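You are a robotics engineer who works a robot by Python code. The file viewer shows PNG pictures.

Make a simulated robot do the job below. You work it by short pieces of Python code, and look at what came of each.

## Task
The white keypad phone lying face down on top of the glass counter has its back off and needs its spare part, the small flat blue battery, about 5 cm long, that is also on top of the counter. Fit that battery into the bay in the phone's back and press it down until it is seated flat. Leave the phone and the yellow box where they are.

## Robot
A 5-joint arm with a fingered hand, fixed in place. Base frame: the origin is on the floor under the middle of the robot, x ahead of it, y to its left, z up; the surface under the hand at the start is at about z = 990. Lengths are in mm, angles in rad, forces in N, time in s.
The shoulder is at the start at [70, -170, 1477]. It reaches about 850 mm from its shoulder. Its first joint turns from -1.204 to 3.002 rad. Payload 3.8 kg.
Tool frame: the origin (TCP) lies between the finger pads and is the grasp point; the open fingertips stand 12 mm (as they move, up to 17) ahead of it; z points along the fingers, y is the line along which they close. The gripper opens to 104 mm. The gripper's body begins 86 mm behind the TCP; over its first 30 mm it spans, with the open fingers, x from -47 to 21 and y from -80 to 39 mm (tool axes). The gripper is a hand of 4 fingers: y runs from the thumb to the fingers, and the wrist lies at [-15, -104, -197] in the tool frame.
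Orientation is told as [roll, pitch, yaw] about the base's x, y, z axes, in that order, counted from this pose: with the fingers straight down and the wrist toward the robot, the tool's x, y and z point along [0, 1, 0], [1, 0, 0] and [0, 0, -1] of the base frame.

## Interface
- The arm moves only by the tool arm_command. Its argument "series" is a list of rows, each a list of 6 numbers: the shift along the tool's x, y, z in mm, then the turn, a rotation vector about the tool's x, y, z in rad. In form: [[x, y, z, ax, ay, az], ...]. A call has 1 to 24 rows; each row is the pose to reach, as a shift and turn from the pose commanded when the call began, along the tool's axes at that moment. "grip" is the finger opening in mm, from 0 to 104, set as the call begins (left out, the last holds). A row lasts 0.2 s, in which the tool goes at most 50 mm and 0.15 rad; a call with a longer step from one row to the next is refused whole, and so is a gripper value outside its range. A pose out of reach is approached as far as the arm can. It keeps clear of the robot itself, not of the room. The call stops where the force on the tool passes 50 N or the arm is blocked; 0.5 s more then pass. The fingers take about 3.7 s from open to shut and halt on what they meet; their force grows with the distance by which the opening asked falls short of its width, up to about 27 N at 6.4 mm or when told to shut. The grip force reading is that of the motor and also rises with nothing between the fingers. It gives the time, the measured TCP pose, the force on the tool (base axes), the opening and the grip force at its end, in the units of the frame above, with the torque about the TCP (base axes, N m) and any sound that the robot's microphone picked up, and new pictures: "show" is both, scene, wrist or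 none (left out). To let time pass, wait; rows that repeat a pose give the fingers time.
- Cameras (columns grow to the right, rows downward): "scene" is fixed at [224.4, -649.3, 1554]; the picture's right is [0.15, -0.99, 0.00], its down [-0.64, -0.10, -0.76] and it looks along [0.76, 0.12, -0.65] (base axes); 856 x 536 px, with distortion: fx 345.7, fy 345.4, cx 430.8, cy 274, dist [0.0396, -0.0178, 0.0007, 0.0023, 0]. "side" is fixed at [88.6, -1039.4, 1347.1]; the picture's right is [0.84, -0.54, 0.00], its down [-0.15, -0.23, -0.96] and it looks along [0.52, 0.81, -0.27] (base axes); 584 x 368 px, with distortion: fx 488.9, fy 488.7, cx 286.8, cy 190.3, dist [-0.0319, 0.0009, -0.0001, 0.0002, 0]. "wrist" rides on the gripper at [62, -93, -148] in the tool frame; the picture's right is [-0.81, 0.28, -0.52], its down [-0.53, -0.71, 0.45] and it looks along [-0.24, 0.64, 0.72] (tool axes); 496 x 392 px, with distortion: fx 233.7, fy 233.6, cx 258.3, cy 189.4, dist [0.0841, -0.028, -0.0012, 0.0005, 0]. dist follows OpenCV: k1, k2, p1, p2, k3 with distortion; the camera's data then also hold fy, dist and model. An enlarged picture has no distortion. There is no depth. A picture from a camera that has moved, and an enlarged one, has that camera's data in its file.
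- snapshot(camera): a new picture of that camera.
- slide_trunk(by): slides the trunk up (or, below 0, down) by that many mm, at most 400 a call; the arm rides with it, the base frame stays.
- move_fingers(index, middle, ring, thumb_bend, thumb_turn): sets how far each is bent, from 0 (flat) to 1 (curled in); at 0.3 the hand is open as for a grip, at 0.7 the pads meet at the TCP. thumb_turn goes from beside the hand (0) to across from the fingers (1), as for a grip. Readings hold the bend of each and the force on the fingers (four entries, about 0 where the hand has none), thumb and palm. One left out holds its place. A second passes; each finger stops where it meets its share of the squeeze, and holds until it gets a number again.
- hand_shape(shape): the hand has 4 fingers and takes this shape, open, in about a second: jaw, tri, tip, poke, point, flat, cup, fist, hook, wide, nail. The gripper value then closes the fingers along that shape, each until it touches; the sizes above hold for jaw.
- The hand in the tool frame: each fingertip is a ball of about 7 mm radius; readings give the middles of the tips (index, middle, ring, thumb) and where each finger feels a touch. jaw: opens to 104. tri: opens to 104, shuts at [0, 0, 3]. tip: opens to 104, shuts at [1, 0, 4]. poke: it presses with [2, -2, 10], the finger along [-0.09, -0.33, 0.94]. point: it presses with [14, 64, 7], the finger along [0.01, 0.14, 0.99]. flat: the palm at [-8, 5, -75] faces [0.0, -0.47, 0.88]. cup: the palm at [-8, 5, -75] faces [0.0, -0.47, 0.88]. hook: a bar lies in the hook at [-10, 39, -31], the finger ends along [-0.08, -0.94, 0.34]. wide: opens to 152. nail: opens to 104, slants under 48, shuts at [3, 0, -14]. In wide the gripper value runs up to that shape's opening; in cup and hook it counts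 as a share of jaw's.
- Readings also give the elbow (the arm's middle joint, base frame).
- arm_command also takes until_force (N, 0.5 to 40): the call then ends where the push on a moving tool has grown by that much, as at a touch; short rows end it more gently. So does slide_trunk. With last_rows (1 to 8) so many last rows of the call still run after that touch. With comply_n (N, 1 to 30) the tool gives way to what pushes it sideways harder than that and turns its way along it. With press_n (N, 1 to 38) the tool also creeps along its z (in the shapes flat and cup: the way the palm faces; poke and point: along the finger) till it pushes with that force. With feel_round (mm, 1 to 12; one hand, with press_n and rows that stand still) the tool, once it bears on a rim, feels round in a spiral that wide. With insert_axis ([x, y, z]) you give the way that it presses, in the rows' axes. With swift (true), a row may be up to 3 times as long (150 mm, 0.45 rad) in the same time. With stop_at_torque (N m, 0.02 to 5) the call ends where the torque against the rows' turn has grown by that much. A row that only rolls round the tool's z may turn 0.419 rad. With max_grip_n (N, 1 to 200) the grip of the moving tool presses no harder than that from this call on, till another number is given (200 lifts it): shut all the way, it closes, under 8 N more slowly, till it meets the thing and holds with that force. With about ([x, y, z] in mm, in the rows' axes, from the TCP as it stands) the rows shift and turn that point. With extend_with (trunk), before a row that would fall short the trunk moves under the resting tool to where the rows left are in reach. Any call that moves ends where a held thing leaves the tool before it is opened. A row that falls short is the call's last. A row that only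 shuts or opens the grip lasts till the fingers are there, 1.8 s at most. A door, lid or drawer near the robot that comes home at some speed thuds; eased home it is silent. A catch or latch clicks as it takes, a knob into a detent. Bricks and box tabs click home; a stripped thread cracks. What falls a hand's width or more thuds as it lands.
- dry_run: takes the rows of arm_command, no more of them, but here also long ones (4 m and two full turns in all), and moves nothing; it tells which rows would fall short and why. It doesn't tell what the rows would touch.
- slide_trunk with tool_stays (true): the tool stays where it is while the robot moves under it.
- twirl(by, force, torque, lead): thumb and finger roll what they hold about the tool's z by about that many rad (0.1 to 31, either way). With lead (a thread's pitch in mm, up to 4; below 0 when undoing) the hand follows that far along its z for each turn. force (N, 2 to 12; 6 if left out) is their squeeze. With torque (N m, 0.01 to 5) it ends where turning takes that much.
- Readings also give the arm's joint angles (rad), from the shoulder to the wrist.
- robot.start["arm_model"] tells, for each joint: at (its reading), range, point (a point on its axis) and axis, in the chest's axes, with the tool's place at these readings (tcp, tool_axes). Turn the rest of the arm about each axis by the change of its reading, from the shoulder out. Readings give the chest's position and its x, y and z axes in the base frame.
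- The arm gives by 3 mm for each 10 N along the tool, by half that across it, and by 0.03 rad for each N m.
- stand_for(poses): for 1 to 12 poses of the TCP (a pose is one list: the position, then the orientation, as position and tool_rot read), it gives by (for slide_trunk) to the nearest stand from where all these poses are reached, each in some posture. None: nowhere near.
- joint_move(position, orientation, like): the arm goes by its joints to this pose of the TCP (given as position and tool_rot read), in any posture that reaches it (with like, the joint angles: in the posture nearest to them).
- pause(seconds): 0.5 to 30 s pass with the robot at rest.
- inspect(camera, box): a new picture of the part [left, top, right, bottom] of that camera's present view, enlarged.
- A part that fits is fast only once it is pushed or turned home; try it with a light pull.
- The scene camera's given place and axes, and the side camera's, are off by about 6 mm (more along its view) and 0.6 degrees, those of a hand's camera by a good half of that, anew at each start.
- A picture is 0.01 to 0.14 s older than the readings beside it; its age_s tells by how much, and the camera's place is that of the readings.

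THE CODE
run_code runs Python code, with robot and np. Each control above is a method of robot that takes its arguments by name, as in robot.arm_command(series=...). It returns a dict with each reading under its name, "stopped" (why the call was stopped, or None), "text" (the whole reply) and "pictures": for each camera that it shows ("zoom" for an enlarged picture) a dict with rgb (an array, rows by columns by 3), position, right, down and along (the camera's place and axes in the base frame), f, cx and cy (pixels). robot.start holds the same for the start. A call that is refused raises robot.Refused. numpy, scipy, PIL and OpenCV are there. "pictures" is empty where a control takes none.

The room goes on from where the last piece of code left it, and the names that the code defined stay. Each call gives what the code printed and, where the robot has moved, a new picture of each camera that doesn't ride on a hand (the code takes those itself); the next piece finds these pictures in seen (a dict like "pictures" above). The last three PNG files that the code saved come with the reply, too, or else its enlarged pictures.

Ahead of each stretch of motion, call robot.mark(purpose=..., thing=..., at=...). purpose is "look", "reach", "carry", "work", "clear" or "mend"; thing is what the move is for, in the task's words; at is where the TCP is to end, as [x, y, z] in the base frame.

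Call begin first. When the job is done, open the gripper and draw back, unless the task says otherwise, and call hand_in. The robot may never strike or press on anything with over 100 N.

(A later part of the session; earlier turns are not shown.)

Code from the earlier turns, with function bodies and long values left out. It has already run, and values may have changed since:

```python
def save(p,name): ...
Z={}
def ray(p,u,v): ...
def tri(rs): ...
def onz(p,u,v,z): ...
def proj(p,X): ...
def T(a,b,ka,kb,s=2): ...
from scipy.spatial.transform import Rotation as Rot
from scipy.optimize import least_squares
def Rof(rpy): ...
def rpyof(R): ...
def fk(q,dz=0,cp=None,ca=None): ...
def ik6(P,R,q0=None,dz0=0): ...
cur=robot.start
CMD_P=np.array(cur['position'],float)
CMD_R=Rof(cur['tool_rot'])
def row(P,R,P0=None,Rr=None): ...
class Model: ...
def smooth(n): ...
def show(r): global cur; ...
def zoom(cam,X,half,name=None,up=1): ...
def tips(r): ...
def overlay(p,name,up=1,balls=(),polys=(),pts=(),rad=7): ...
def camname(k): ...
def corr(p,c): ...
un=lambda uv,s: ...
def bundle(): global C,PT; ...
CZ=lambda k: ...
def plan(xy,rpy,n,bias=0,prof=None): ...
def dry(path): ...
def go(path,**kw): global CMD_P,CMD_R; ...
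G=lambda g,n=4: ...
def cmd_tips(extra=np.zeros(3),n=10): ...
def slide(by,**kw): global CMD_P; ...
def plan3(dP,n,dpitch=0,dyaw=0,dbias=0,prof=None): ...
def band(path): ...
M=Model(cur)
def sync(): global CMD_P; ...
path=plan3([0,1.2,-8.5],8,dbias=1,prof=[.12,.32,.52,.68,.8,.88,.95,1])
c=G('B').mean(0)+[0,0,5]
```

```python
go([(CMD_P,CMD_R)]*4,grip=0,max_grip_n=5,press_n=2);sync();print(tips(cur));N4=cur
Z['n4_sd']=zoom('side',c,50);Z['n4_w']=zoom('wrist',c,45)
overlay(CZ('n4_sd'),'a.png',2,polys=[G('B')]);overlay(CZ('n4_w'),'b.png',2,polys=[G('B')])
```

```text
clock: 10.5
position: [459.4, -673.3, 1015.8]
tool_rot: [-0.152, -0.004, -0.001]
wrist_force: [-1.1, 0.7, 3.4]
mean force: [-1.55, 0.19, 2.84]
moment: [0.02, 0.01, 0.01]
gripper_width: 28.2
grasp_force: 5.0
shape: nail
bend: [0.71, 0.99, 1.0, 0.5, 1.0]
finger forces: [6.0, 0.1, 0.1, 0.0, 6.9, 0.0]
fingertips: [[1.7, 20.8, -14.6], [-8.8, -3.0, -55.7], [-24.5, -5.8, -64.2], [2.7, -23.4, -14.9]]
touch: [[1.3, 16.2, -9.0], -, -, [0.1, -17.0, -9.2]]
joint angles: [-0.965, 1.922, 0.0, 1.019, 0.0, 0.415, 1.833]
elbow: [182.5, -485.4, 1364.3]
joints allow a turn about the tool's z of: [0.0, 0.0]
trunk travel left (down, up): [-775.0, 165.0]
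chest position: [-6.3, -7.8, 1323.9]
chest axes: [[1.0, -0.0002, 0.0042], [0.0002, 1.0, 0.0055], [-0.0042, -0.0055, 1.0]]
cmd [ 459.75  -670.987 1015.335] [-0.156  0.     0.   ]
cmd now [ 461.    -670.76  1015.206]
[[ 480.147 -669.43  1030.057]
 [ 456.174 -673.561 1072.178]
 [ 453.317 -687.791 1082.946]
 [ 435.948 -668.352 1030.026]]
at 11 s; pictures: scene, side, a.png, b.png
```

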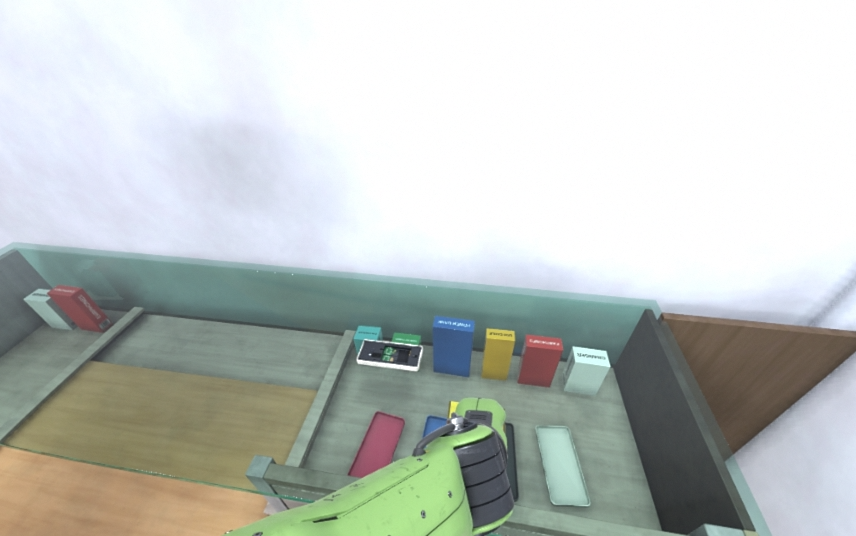

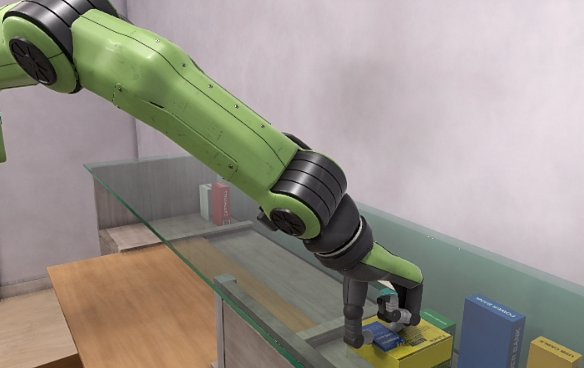

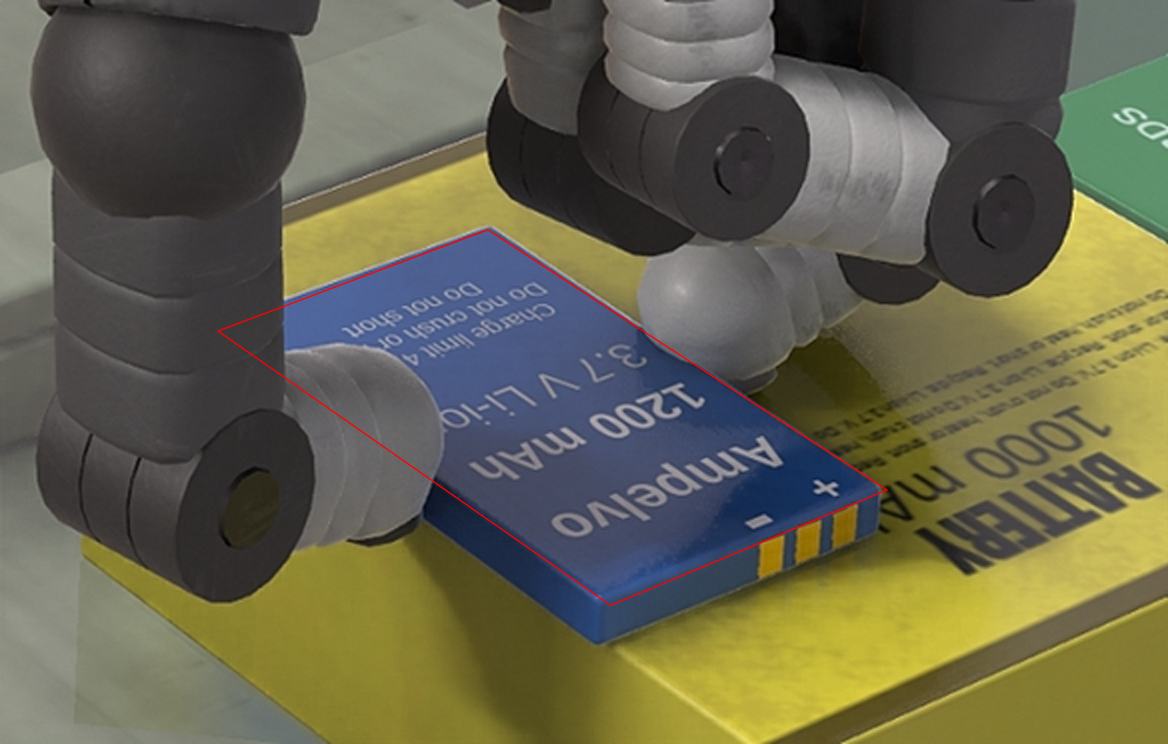

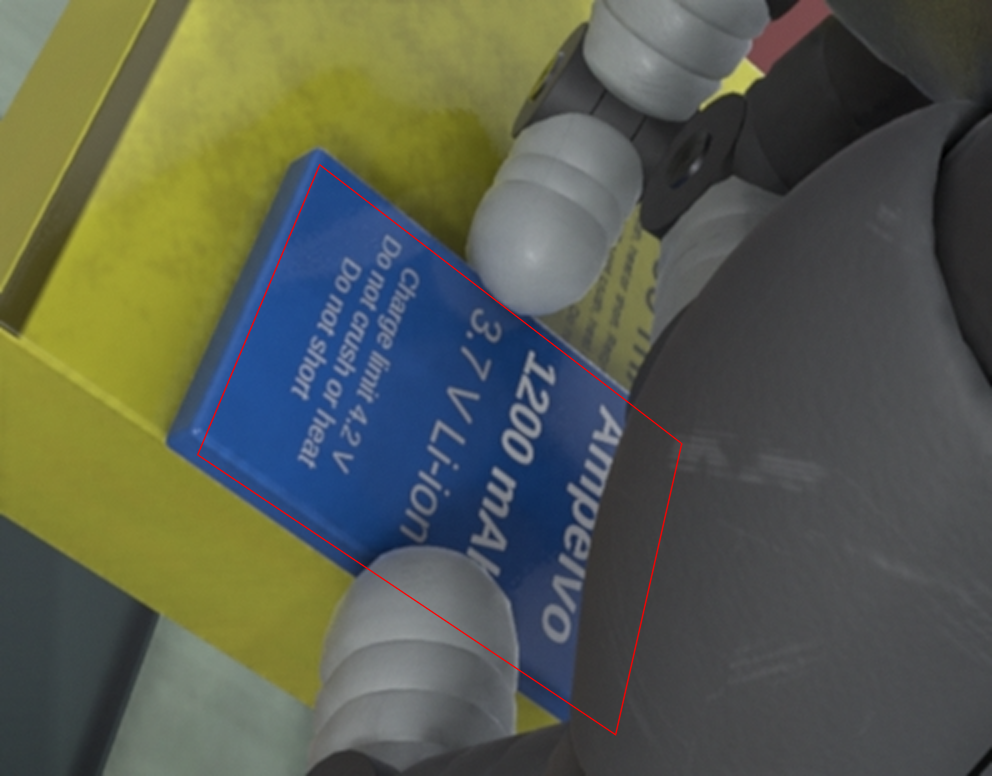

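```python
robot.mark(purpose='carry',thing='the small flat blue battery',at=[629,-516,998])
slide(15);print(tips(cur));N5=cur
c=G('B').mean(0)+[0,0,17]
Z['n5_sd']=zoom('side',c,50);Z['n5_w']=zoom('wrist',c,45)
overlay(CZ('n5_sd'),'a.png',2,polys=[G('B')+[0,0,15]]);overlay(CZ('n5_w'),'b.png',2,polys=[G('B')+[0,0,15]])
```

```text
clock: 11.5
position: [462.5, -673.5, 1027.8]
tool_rot: [-0.156, -0.004, 0.0]
wrist_force: [0.0, -0.3, -0.6]
moment: [0.01, 0.0, 0.02]
gripper_width: 28.6
grasp_force: 3.3
shape: nail
bend: [0.71, 0.99, 1.0, 0.5, 1.0]
finger forces: [2.9, 0.1, 0.0, 0.1, 2.8, 0.1]
fingertips: [[1.2, 19.7, -13.7], [-8.8, -3.0, -55.7], [-25.1, -5.1, -63.2], [2.7, -23.4, -14.9]]
touch: [[-1.9, 15.0, -7.9], -, -, [-2.3, -18.0, -7.7]]
joint angles: [-0.965, 1.922, 0.0, 1.026, 0.0, 0.405, 1.827]
elbow: [185.0, -489.0, 1380.0]
trunk travel left (down, up): [-790.0, 150.0]
chest position: [-5.4, -9.2, 1339.6]
chest axes: [[1.0, 0.0001, 0.0035], [-0.0001, 1.0, 0.0062], [-0.0035, -0.0062, 1.0]]
cmd [ 461.05  -670.689 1030.133]
[[ 482.146 -670.186 1041.226]
 [ 459.274 -673.539 1084.178]
 [ 457.135 -688.476 1094.111]
 [ 439.043 -668.518 1042.006]]
at 11 s; pictures: scene, side, a.png, b.png
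```

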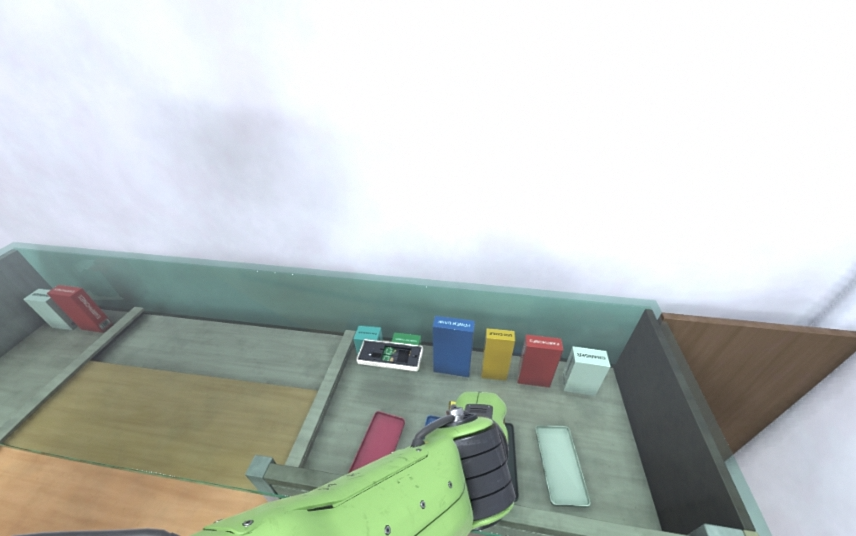

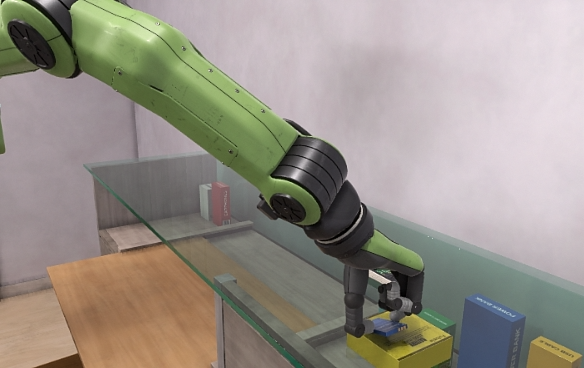

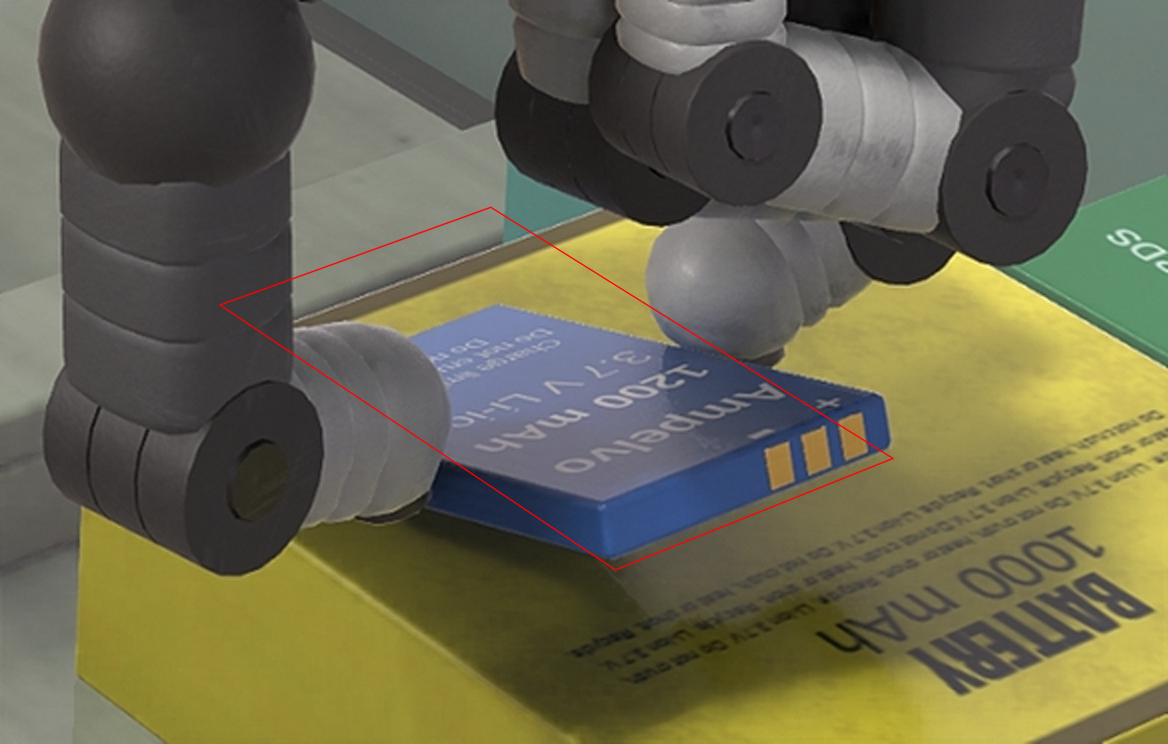

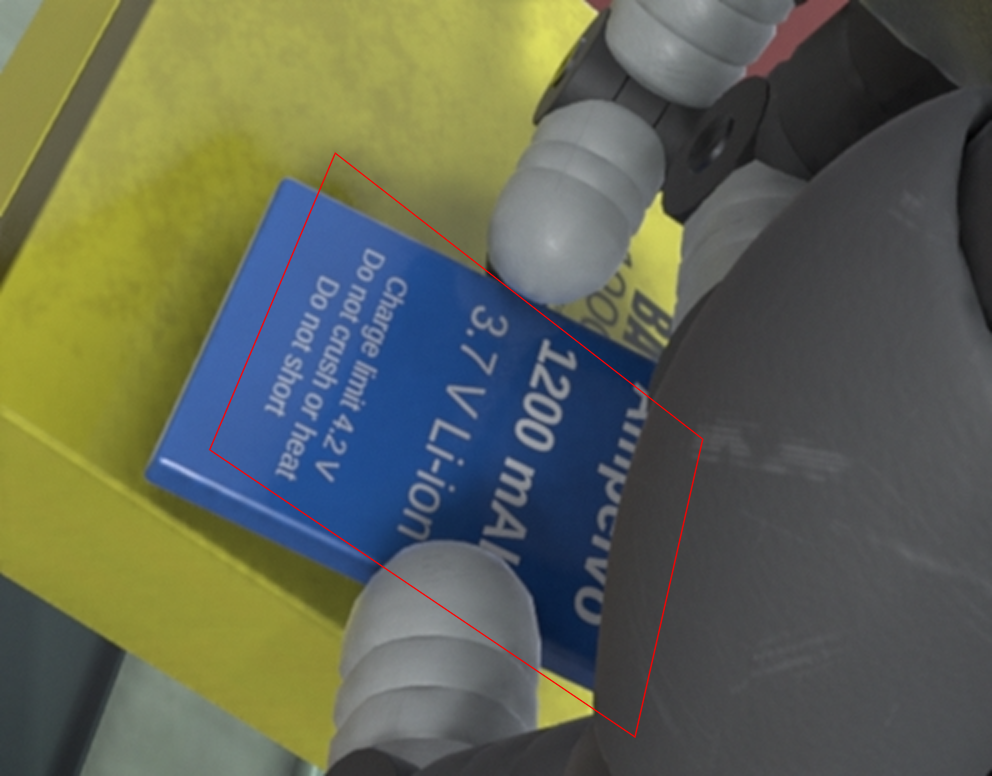

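```python
from scipy.ndimage import map_coordinates,gaussian_filter
BL,BW,BT=50.6,32.5,4.4
BC=np.array([[BW/2,BL/2,0],[BW/2,-BL/2,0],[-BW/2,-BL/2,0],[-BW/2,BL/2,0]])
def projN(p,X):
    d=X-p['position'];w=d@p['along'];return np.stack([p['cx']+p['f']*(d@p['right'])/w,p['cy']+p['f']*(d@p['down'])/w],-1)
def fitpose(obs,x0):
    def f(x):
        R=Rot.from_euler('xyz',x[3:]).as_matrix();r=[]
        for p,Xb,uv in obs:
            X=x[:3]+R@Xb;r+=list((proj(p,X)-uv)*((X-p['position'])@p['along'])/p['f'])
        return r
    o=least_squares(f,x0,x_scale=[1,1,1,.03,.03,.03]);return o.x,o.fun
obs=[(CZ('n5_sd'),BC[0],un((499,303),2)),(CZ('n5_sd'),BC[1],un((886,394),2)),(CZ('n5_sd'),BC[2],un((604,506),2)),(CZ('n5_w'),BC[0],un((283,175),2)),(CZ('n5_w'),BC[3],un((154,461),2))]
print(fitpose(obs,np.r_[c,-.3,0,0]))
Z['n5b_sd']=zoom('side',c,50);Z['n5b_w']=zoom('wrist',c,45)
overlay(CZ('n5b_sd'),'a.png',2,polys=[G('B')+[0,0,15]]);overlay(CZ('n5b_w'),'b.png',2,polys=[G('B')+[0,0,15]])
```

```text
(array([ 461.899, -670.292, 1037.366,   -0.302,   -0.009,   -0.018]), array([ 0.166, -0.261,  0.072,  0.05 ,  0.088, -0.075, -0.078,  0.299, -0.258, -0.029]))
at 11 s; pictures: a.png, b.png
```

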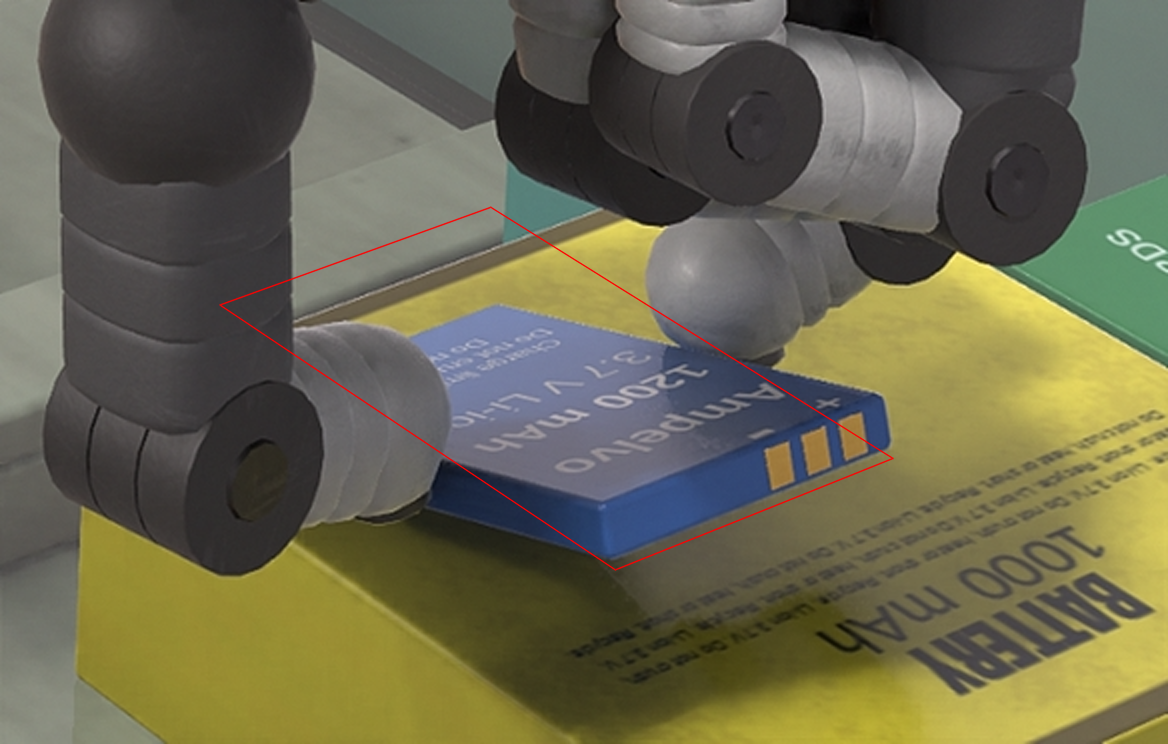

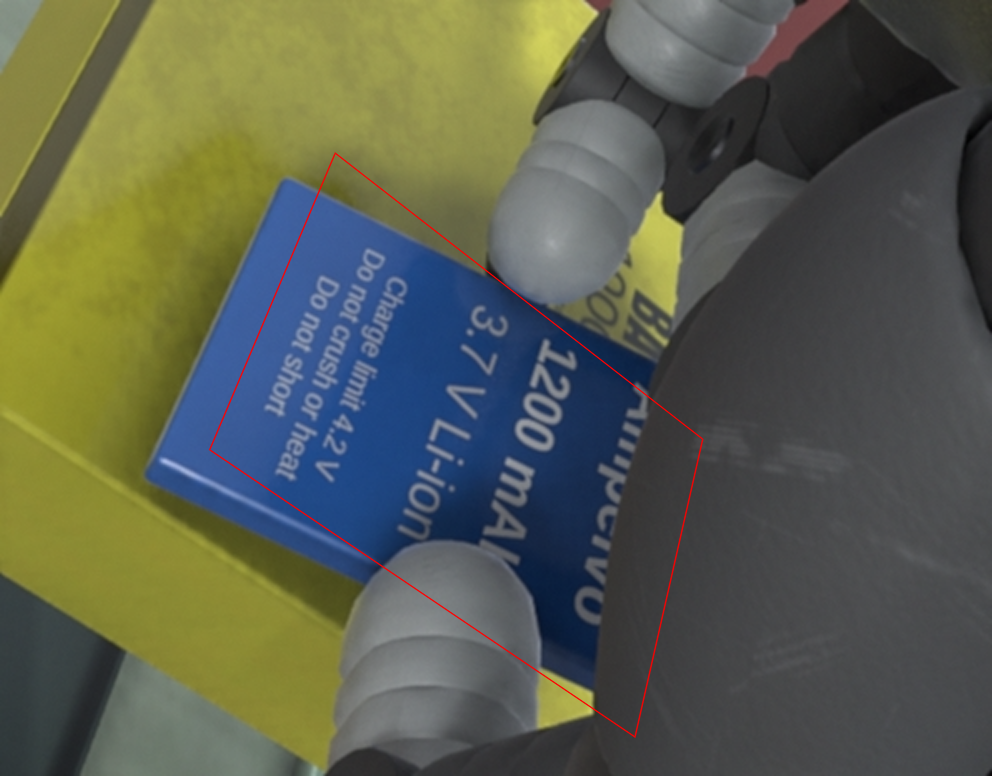

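```python
show(robot.pause(seconds=0.8))
Z['n6_sd']=zoom('side',c,50);Z['n6_w']=zoom('wrist',c,45)
x5,_=fitpose(obs,np.r_[c,-.3,0,0])
bpoly=lambda x:x[:3]+BC@Rot.from_euler('xyz',x[3:]).as_matrix().T
overlay(CZ('n6_sd'),'a.png',2,polys=[bpoly(x5)]);overlay(CZ('n6_w'),'b.png',2,polys=[bpoly(x5)])
```

```text
clock: 12.3
position: [462.5, -673.6, 1028.3]
tool_rot: [-0.156, -0.004, 0.0]
wrist_force: [-0.2, -0.4, 0.2]
mean force: [0.05, 0.08, -0.17]
moment: [-0.03, 0.02, -0.01]
gripper_width: 28.6
grasp_force: 2.9
shape: nail
bend: [0.71, 0.97, 1.0, 0.5, 1.0]
finger forces: [2.7, 0.0, 0.0, 0.1, 2.5, 0.0]
fingertips: [[2.1, 19.0, -13.8], [-8.6, -3.5, -55.1], [-25.9, -4.7, -62.3], [2.1, -23.2, -15.8]]
touch: [[-1.3, 15.1, -7.6], -, -, [-1.7, -18.0, -7.7]]
joint angles: [-0.965, 1.922, 0.0, 1.026, 0.0, 0.407, 1.827]
elbow: [185.0, -489.0, 1380.0]
trunk travel left (down, up): [-790.0, 150.0]
chest position: [-5.6, -8.9, 1339.5]
chest axes: [[1.0, -0.0001, 0.0036], [0.0001, 1.0, 0.006], [-0.0036, -0.006, 1.0]]
at 12 s; pictures: scene, side, a.png, b.png
```

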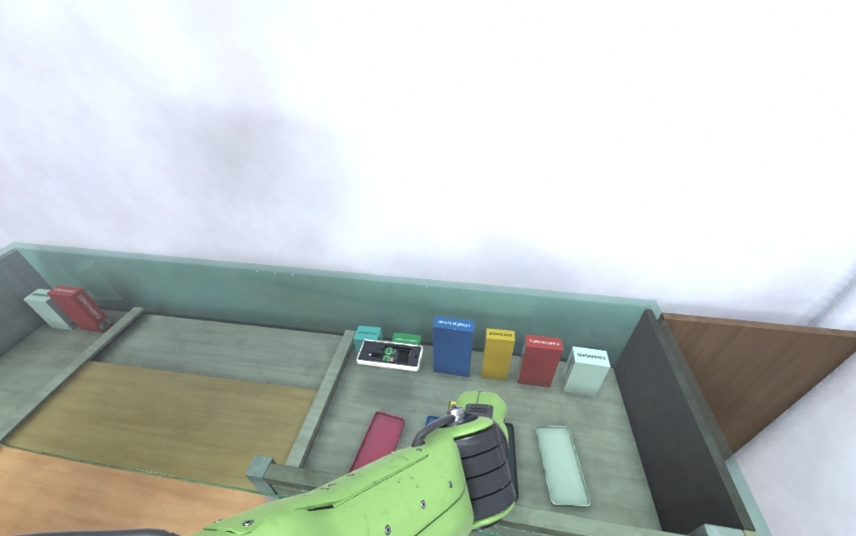

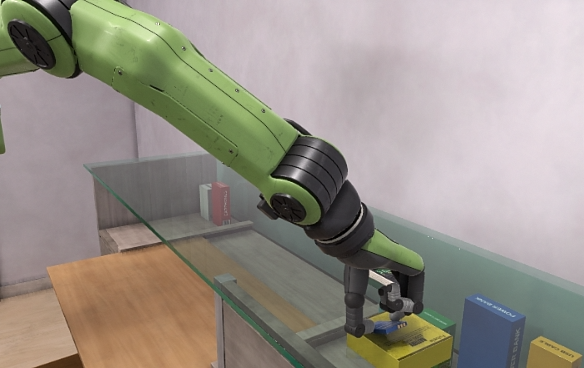

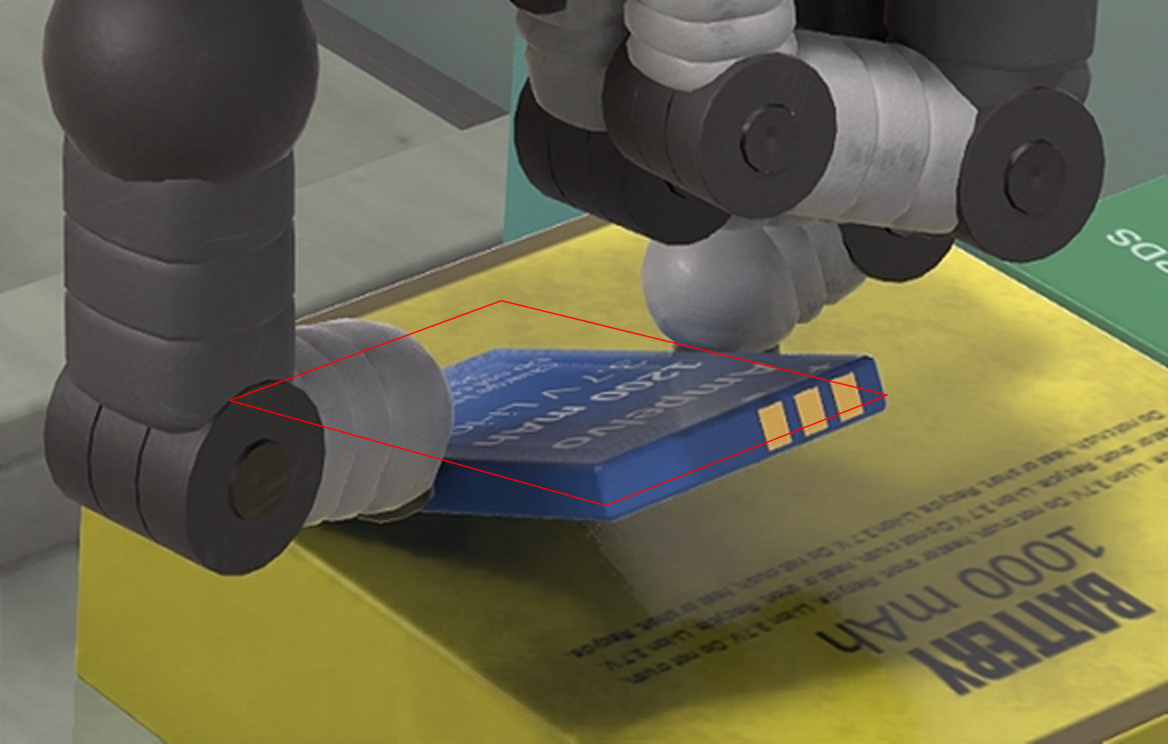

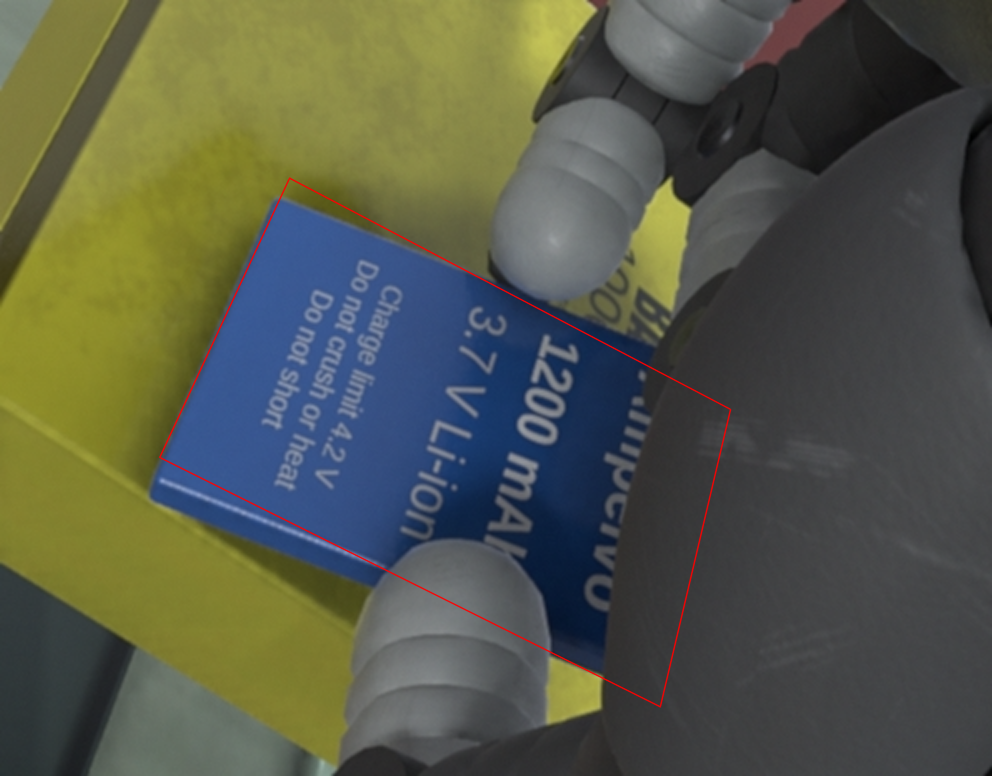

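```python
robot.mark(purpose='mend',thing='the small flat blue battery',at=[461,-665,1015])
slide(-12.5);N7=cur
c=G('B').mean(0)+[0,0,5]
Z['n7_sd']=zoom('side',c,50);Z['n7_w']=zoom('wrist',c,45)
overlay(CZ('n7_sd'),'a.png',2,polys=[G('B')]);overlay(CZ('n7_w'),'b.png',2,polys=[G('B')])
```

```text
clock: 13.0
position: [463.4, -674.5, 1016.7]
tool_rot: [-0.156, -0.004, 0.0]
wrist_force: [0.7, -0.7, -0.1]
moment: [0.06, -0.05, -0.04]
gripper_width: 28.6
grasp_force: 2.5
shape: nail
bend: [0.71, 0.97, 1.0, 0.5, 1.0]
finger forces: [2.5, 0.1, 0.1, 0.1, 2.5, 0.1]
fingertips: [[2.1, 19.0, -13.8], [-8.6, -3.5, -55.1], [-25.9, -4.7, -62.3], [2.1, -23.2, -15.8]]
touch: [[-0.5, 14.9, -8.1], -, -, [-1.1, -18.7, -8.4]]
joint angles: [-0.965, 1.923, 0.0, 1.023, 0.0, 0.41, 1.827]
elbow: [185.5, -491.6, 1366.6]
trunk travel left (down, up): [-778.0, 162.0]
chest position: [-4.5, -8.1, 1325.9]
chest axes: [[1.0, -0.0001, 0.0034], [0.0001, 1.0, 0.0062], [-0.0034, -0.0062, 1.0]]
cmd [ 461.2   -670.746 1016.97 ]
at 13 s; pictures: scene, side, a.png, b.png
```

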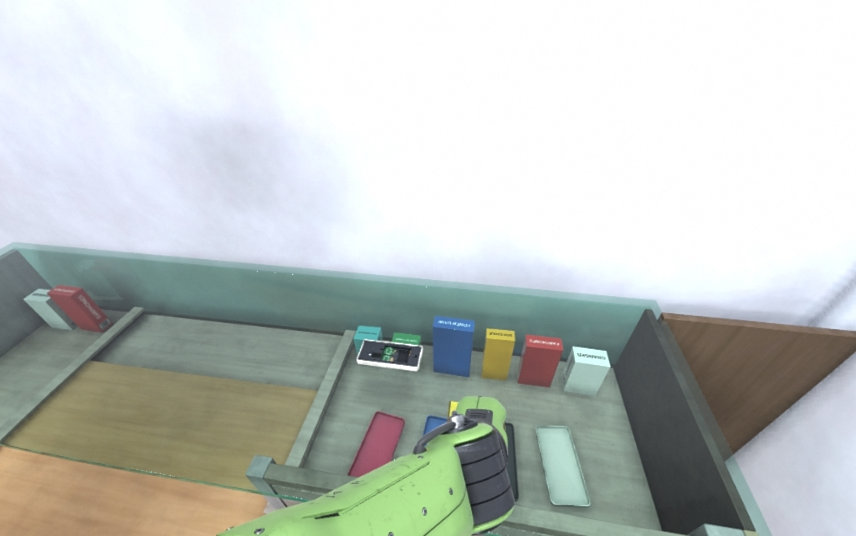

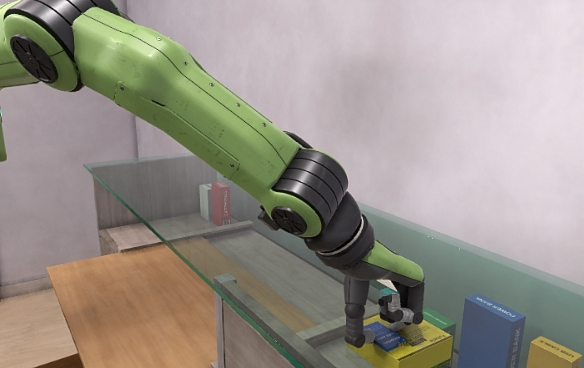

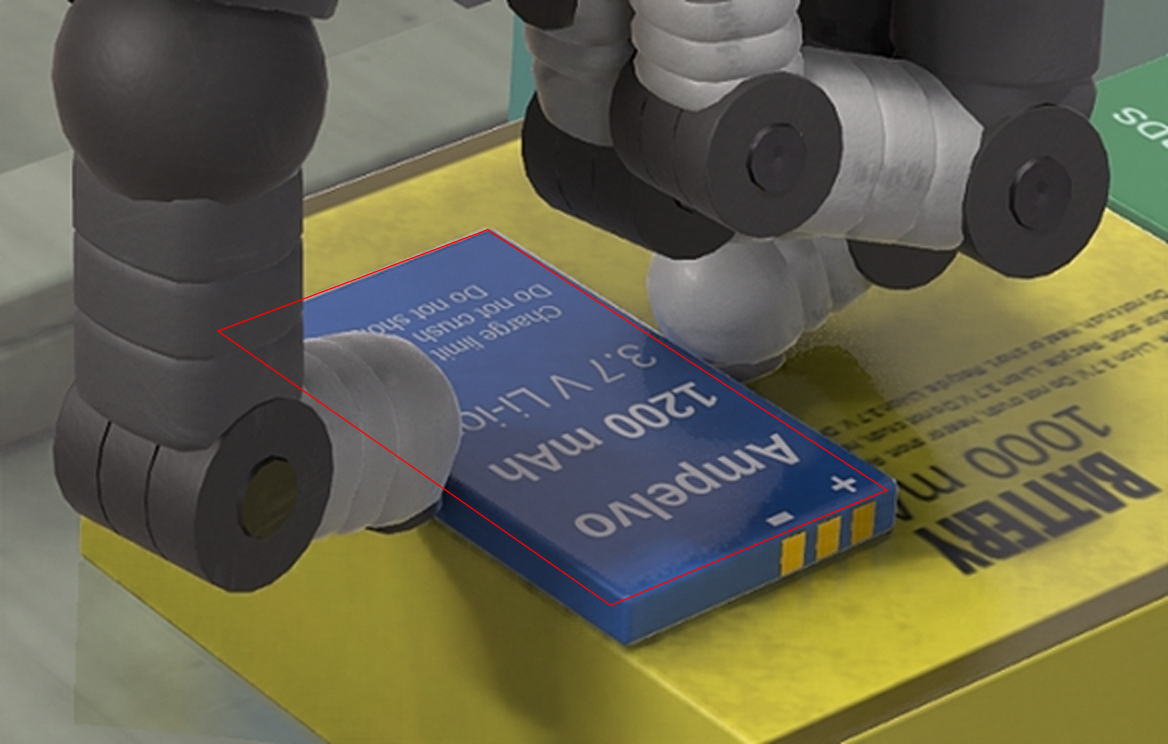

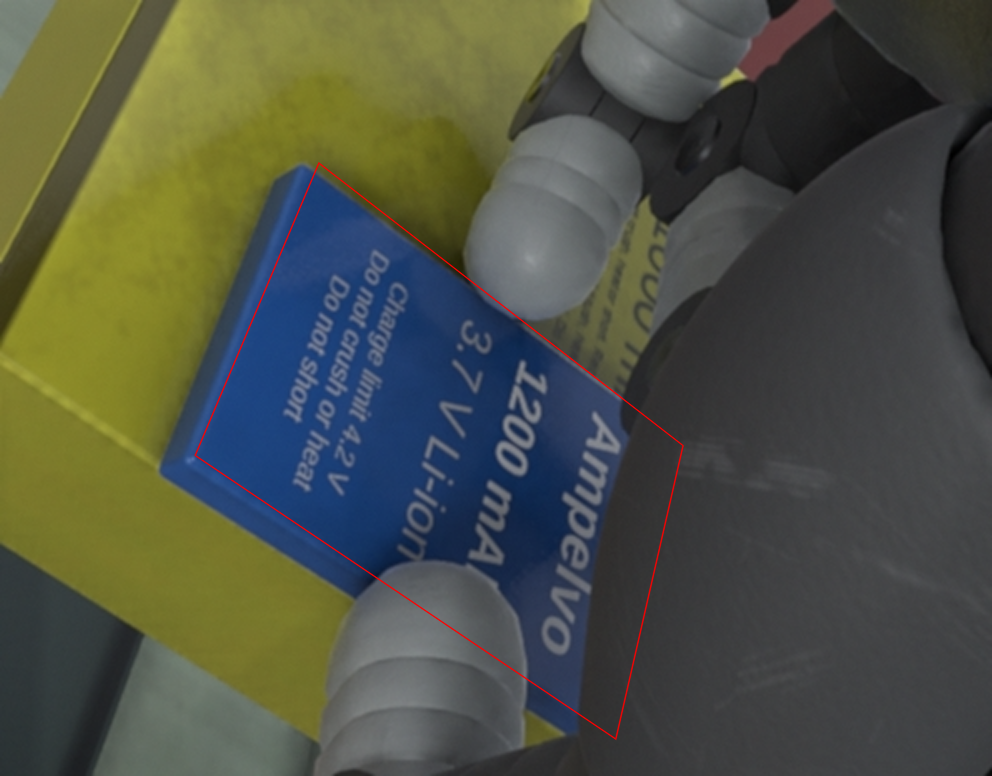

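```python
path=[(CMD_P,CMD_R)]*2+plan3([0,8,-1.7],4)
d=dry(path);print(d,rpyof(path[-1][1]))
if d.startswith('every'):
    go(path,grip=39)
    Z['n8_sd']=zoom('side',c,50);overlay(CZ('n8_sd'),'c.png',2,polys=[G('B')])
    go([(CMD_P,CMD_R)]*4,grip=0,max_grip_n=6,press_n=2);sync();N9=cur
    Z['n9_sd']=zoom('side',c,50);Z['n9_w']=zoom('wrist',c,45)
    overlay(CZ('n9_sd'),'a.png',2,polys=[G('B')]);overlay(CZ('n9_w'),'b.png',2,polys=[G('B')])
```

```text
every row is in reach [-0.128  0.     0.   ]
clock: 15.4
position: [462.8, -666.3, 1016.1]
tool_rot: [-0.127, -0.007, 0.001]
wrist_force: [-0.8, -0.3, -0.3]
moment: [0.0, 0.02, 0.0]
gripper_width: 40.3
grasp_force: 0.0
shape: nail
bend: [0.65, 0.93, 0.95, 0.44, 1.0]
finger forces: [0.1, 0.0, 0.1, 0.0, 0.0, 0.0]
fingertips: [[2.3, 27.3, -14.1], [-10.2, -3.1, -48.3], [-24.4, -7.7, -54.6], [0.9, -27.6, -15.2]]
joint angles: [-0.958, 1.918, 0.0, 1.037, 0.0, 0.422, 1.838]
elbow: [182.0, -488.6, 1367.0]
joints allow a turn about the tool's z of: [0.0, 0.0]
trunk travel left (down, up): [-778.0, 162.0]
chest position: [-4.3, -8.0, 1327.8]
chest axes: [[1.0, -0.0001, 0.0036], [0.0, 1.0, 0.006], [-0.0036, -0.006, 1.0]]
cmd [ 461.2   -662.746 1015.27 ] [-0.128  0.     0.   ]
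clock: 17.5
position: [462.6, -666.2, 1016.5]
tool_rot: [-0.129, -0.003, 0.002]
wrist_force: [-0.7, -0.3, 2.5]
mean force: [-0.64, -0.2, 2.11]
moment: [0.0, 0.03, -0.05]
gripper_width: 27.4
grasp_force: 6.1
shape: nail
bend: [0.71, 1.0, 1.0, 0.5, 1.0]
finger forces: [6.1, 0.1, 0.0, 0.1, 7.1, 0.1]
fingertips: [[2.3, 20.8, -13.4], [-8.7, -2.8, -57.7], [-25.2, -4.9, -64.9], [2.0, -23.1, -14.6]]
touch: [[-1.8, 16.0, -8.6], -, -, [0.4, -16.8, -9.5]]
joint angles: [-0.96, 1.92, 0.0, 1.035, 0.0, 0.422, 1.84]
elbow: [182.9, -488.4, 1367.5]
joints allow a turn about the tool's z of: [0.0, 0.0]
trunk travel left (down, up): [-778.0, 162.0]
chest position: [-4.7, -7.5, 1327.8]
chest axes: [[1.0, -0.0001, 0.004], [0.0001, 1.0, 0.0056], [-0.004, -0.0056, 1.0]]
cmd [ 461.2   -662.746 1015.27 ] [-0.128  0.     0.   ]
cmd now [ 460.5   -663.425 1015.189]
at 18 s; pictures: scene, side, c.png, a.png, b.png
```

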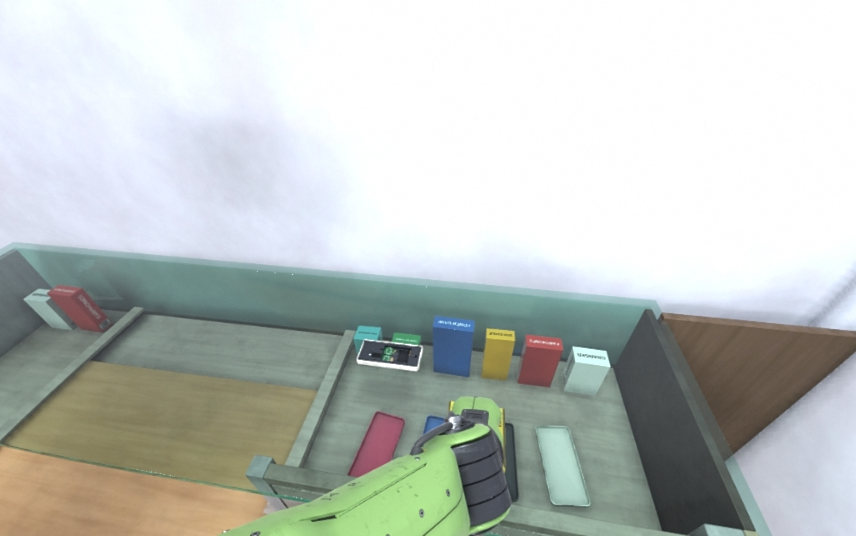

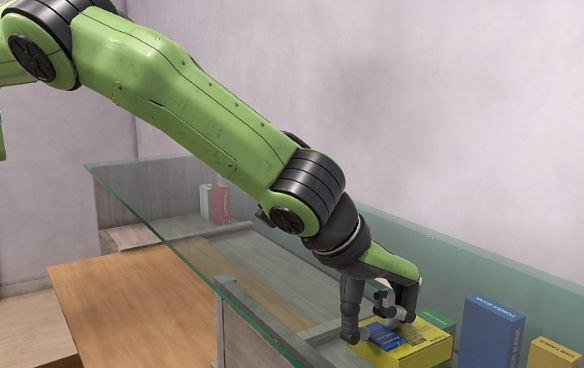

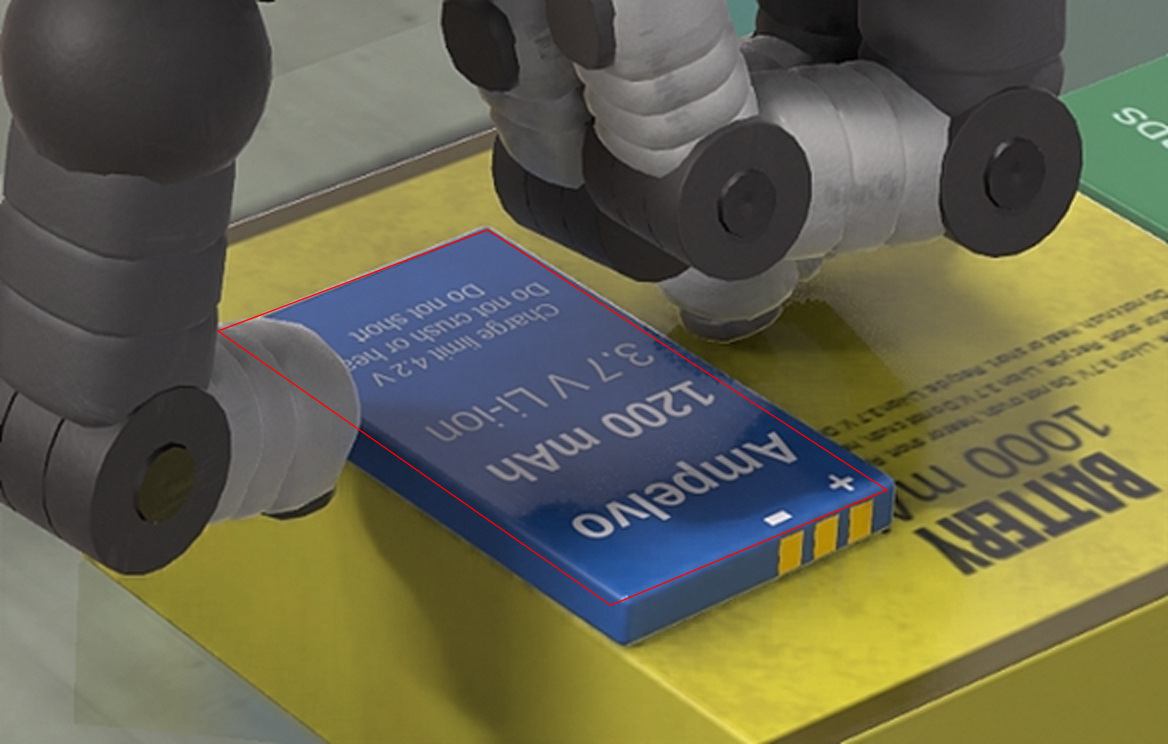

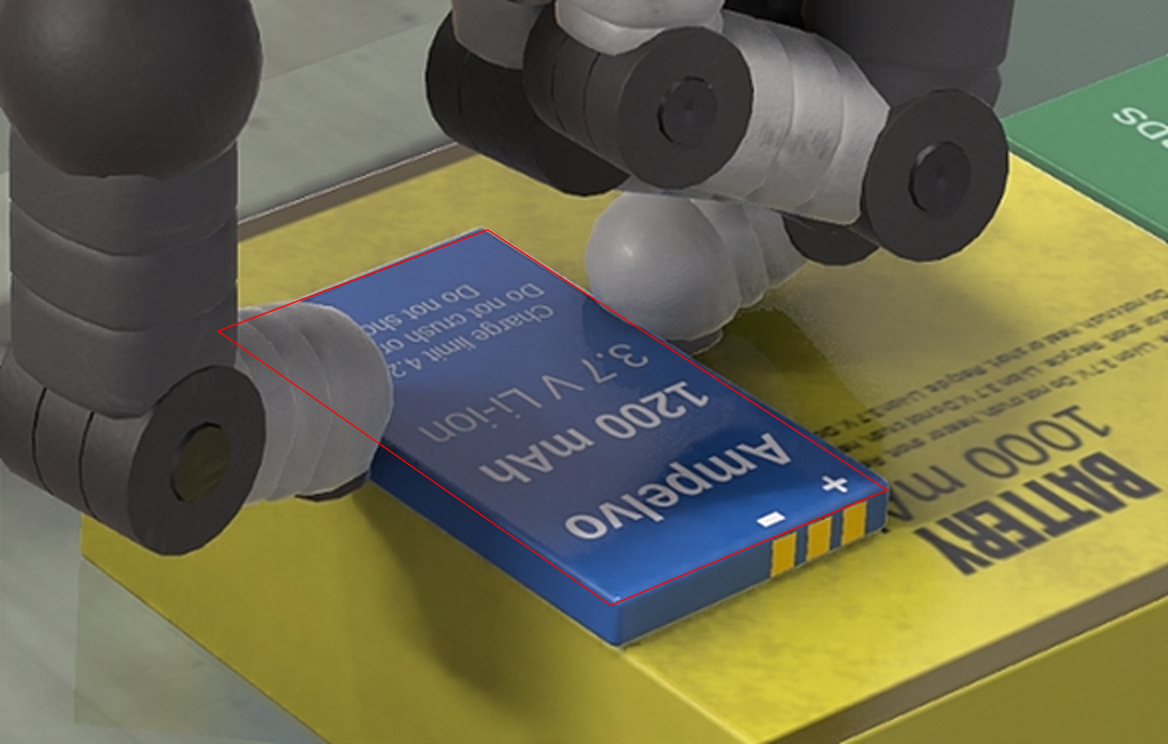

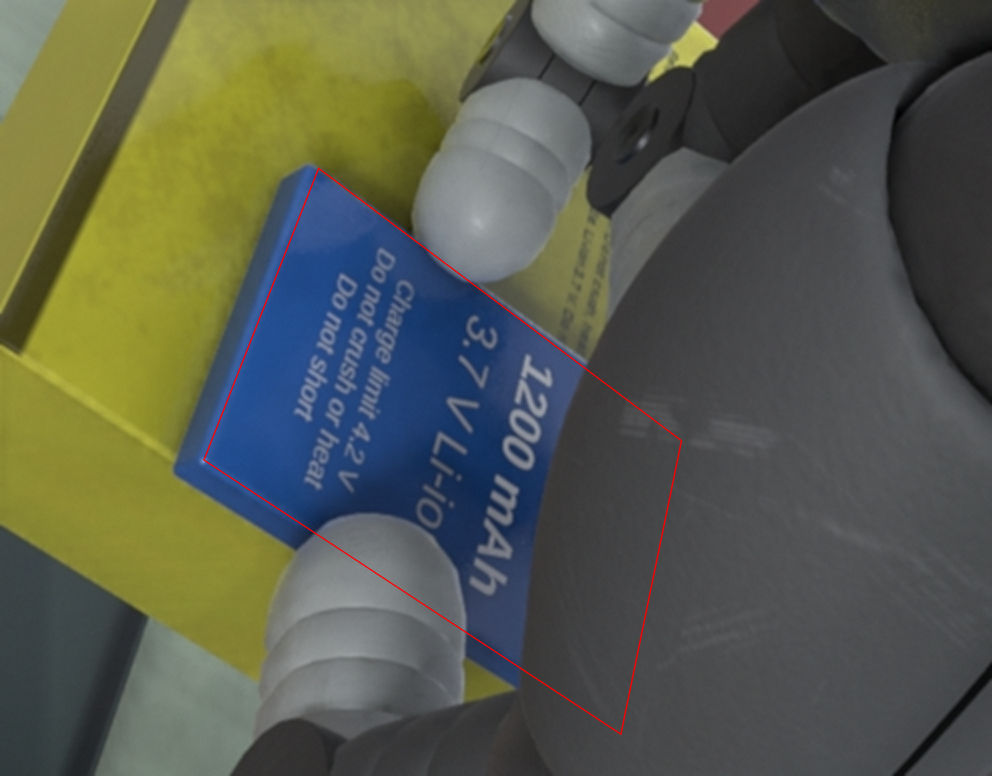

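```python
robot.mark(purpose='carry',thing='the small flat blue battery',at=[629,-510,998])
slide(18);N10=cur
c=G('B').mean(0)+[0,0,18]
Z['n10_sd']=zoom('side',c,50);Z['n10_w']=zoom('wrist',c,45)
overlay(CZ('n10_sd'),'a.png',2,polys=[G('B')+[0,0,16]]);overlay(CZ('n10_w'),'b.png',2,polys=[G('B')+[0,0,16]])
```

```text
clock: 18.5
position: [462.5, -666.0, 1031.0]
tool_rot: [-0.127, -0.003, 0.0]
wrist_force: [0.7, 0.0, 0.1]
moment: [0.05, 0.05, 0.01]
gripper_width: 26.5
grasp_force: 6.4
shape: nail
bend: [0.71, 1.0, 1.0, 0.5, 1.0]
finger forces: [5.4, 0.0, 0.0, 0.0, 5.6, 0.0]
fingertips: [[2.3, 20.8, -13.4], [-9.5, -1.6, -59.2], [-25.3, -3.7, -66.1], [2.5, -22.6, -13.9]]
touch: [[-0.9, 14.7, -8.1], -, -, [0.3, -18.3, -8.2]]
joint angles: [-0.96, 1.92, 0.0, 1.037, 0.0, 0.421, 1.84]
elbow: [181.2, -489.0, 1386.5]
trunk travel left (down, up): [-796.0, 144.0]
chest position: [-5.4, -9.3, 1344.0]
chest axes: [[1.0, 0.0, 0.0034], [0.0, 1.0, 0.0063], [-0.0034, -0.0063, 1.0]]
cmd [ 460.075 -663.19  1033.106]
at 18 s; pictures: scene, side, a.png, b.png
```

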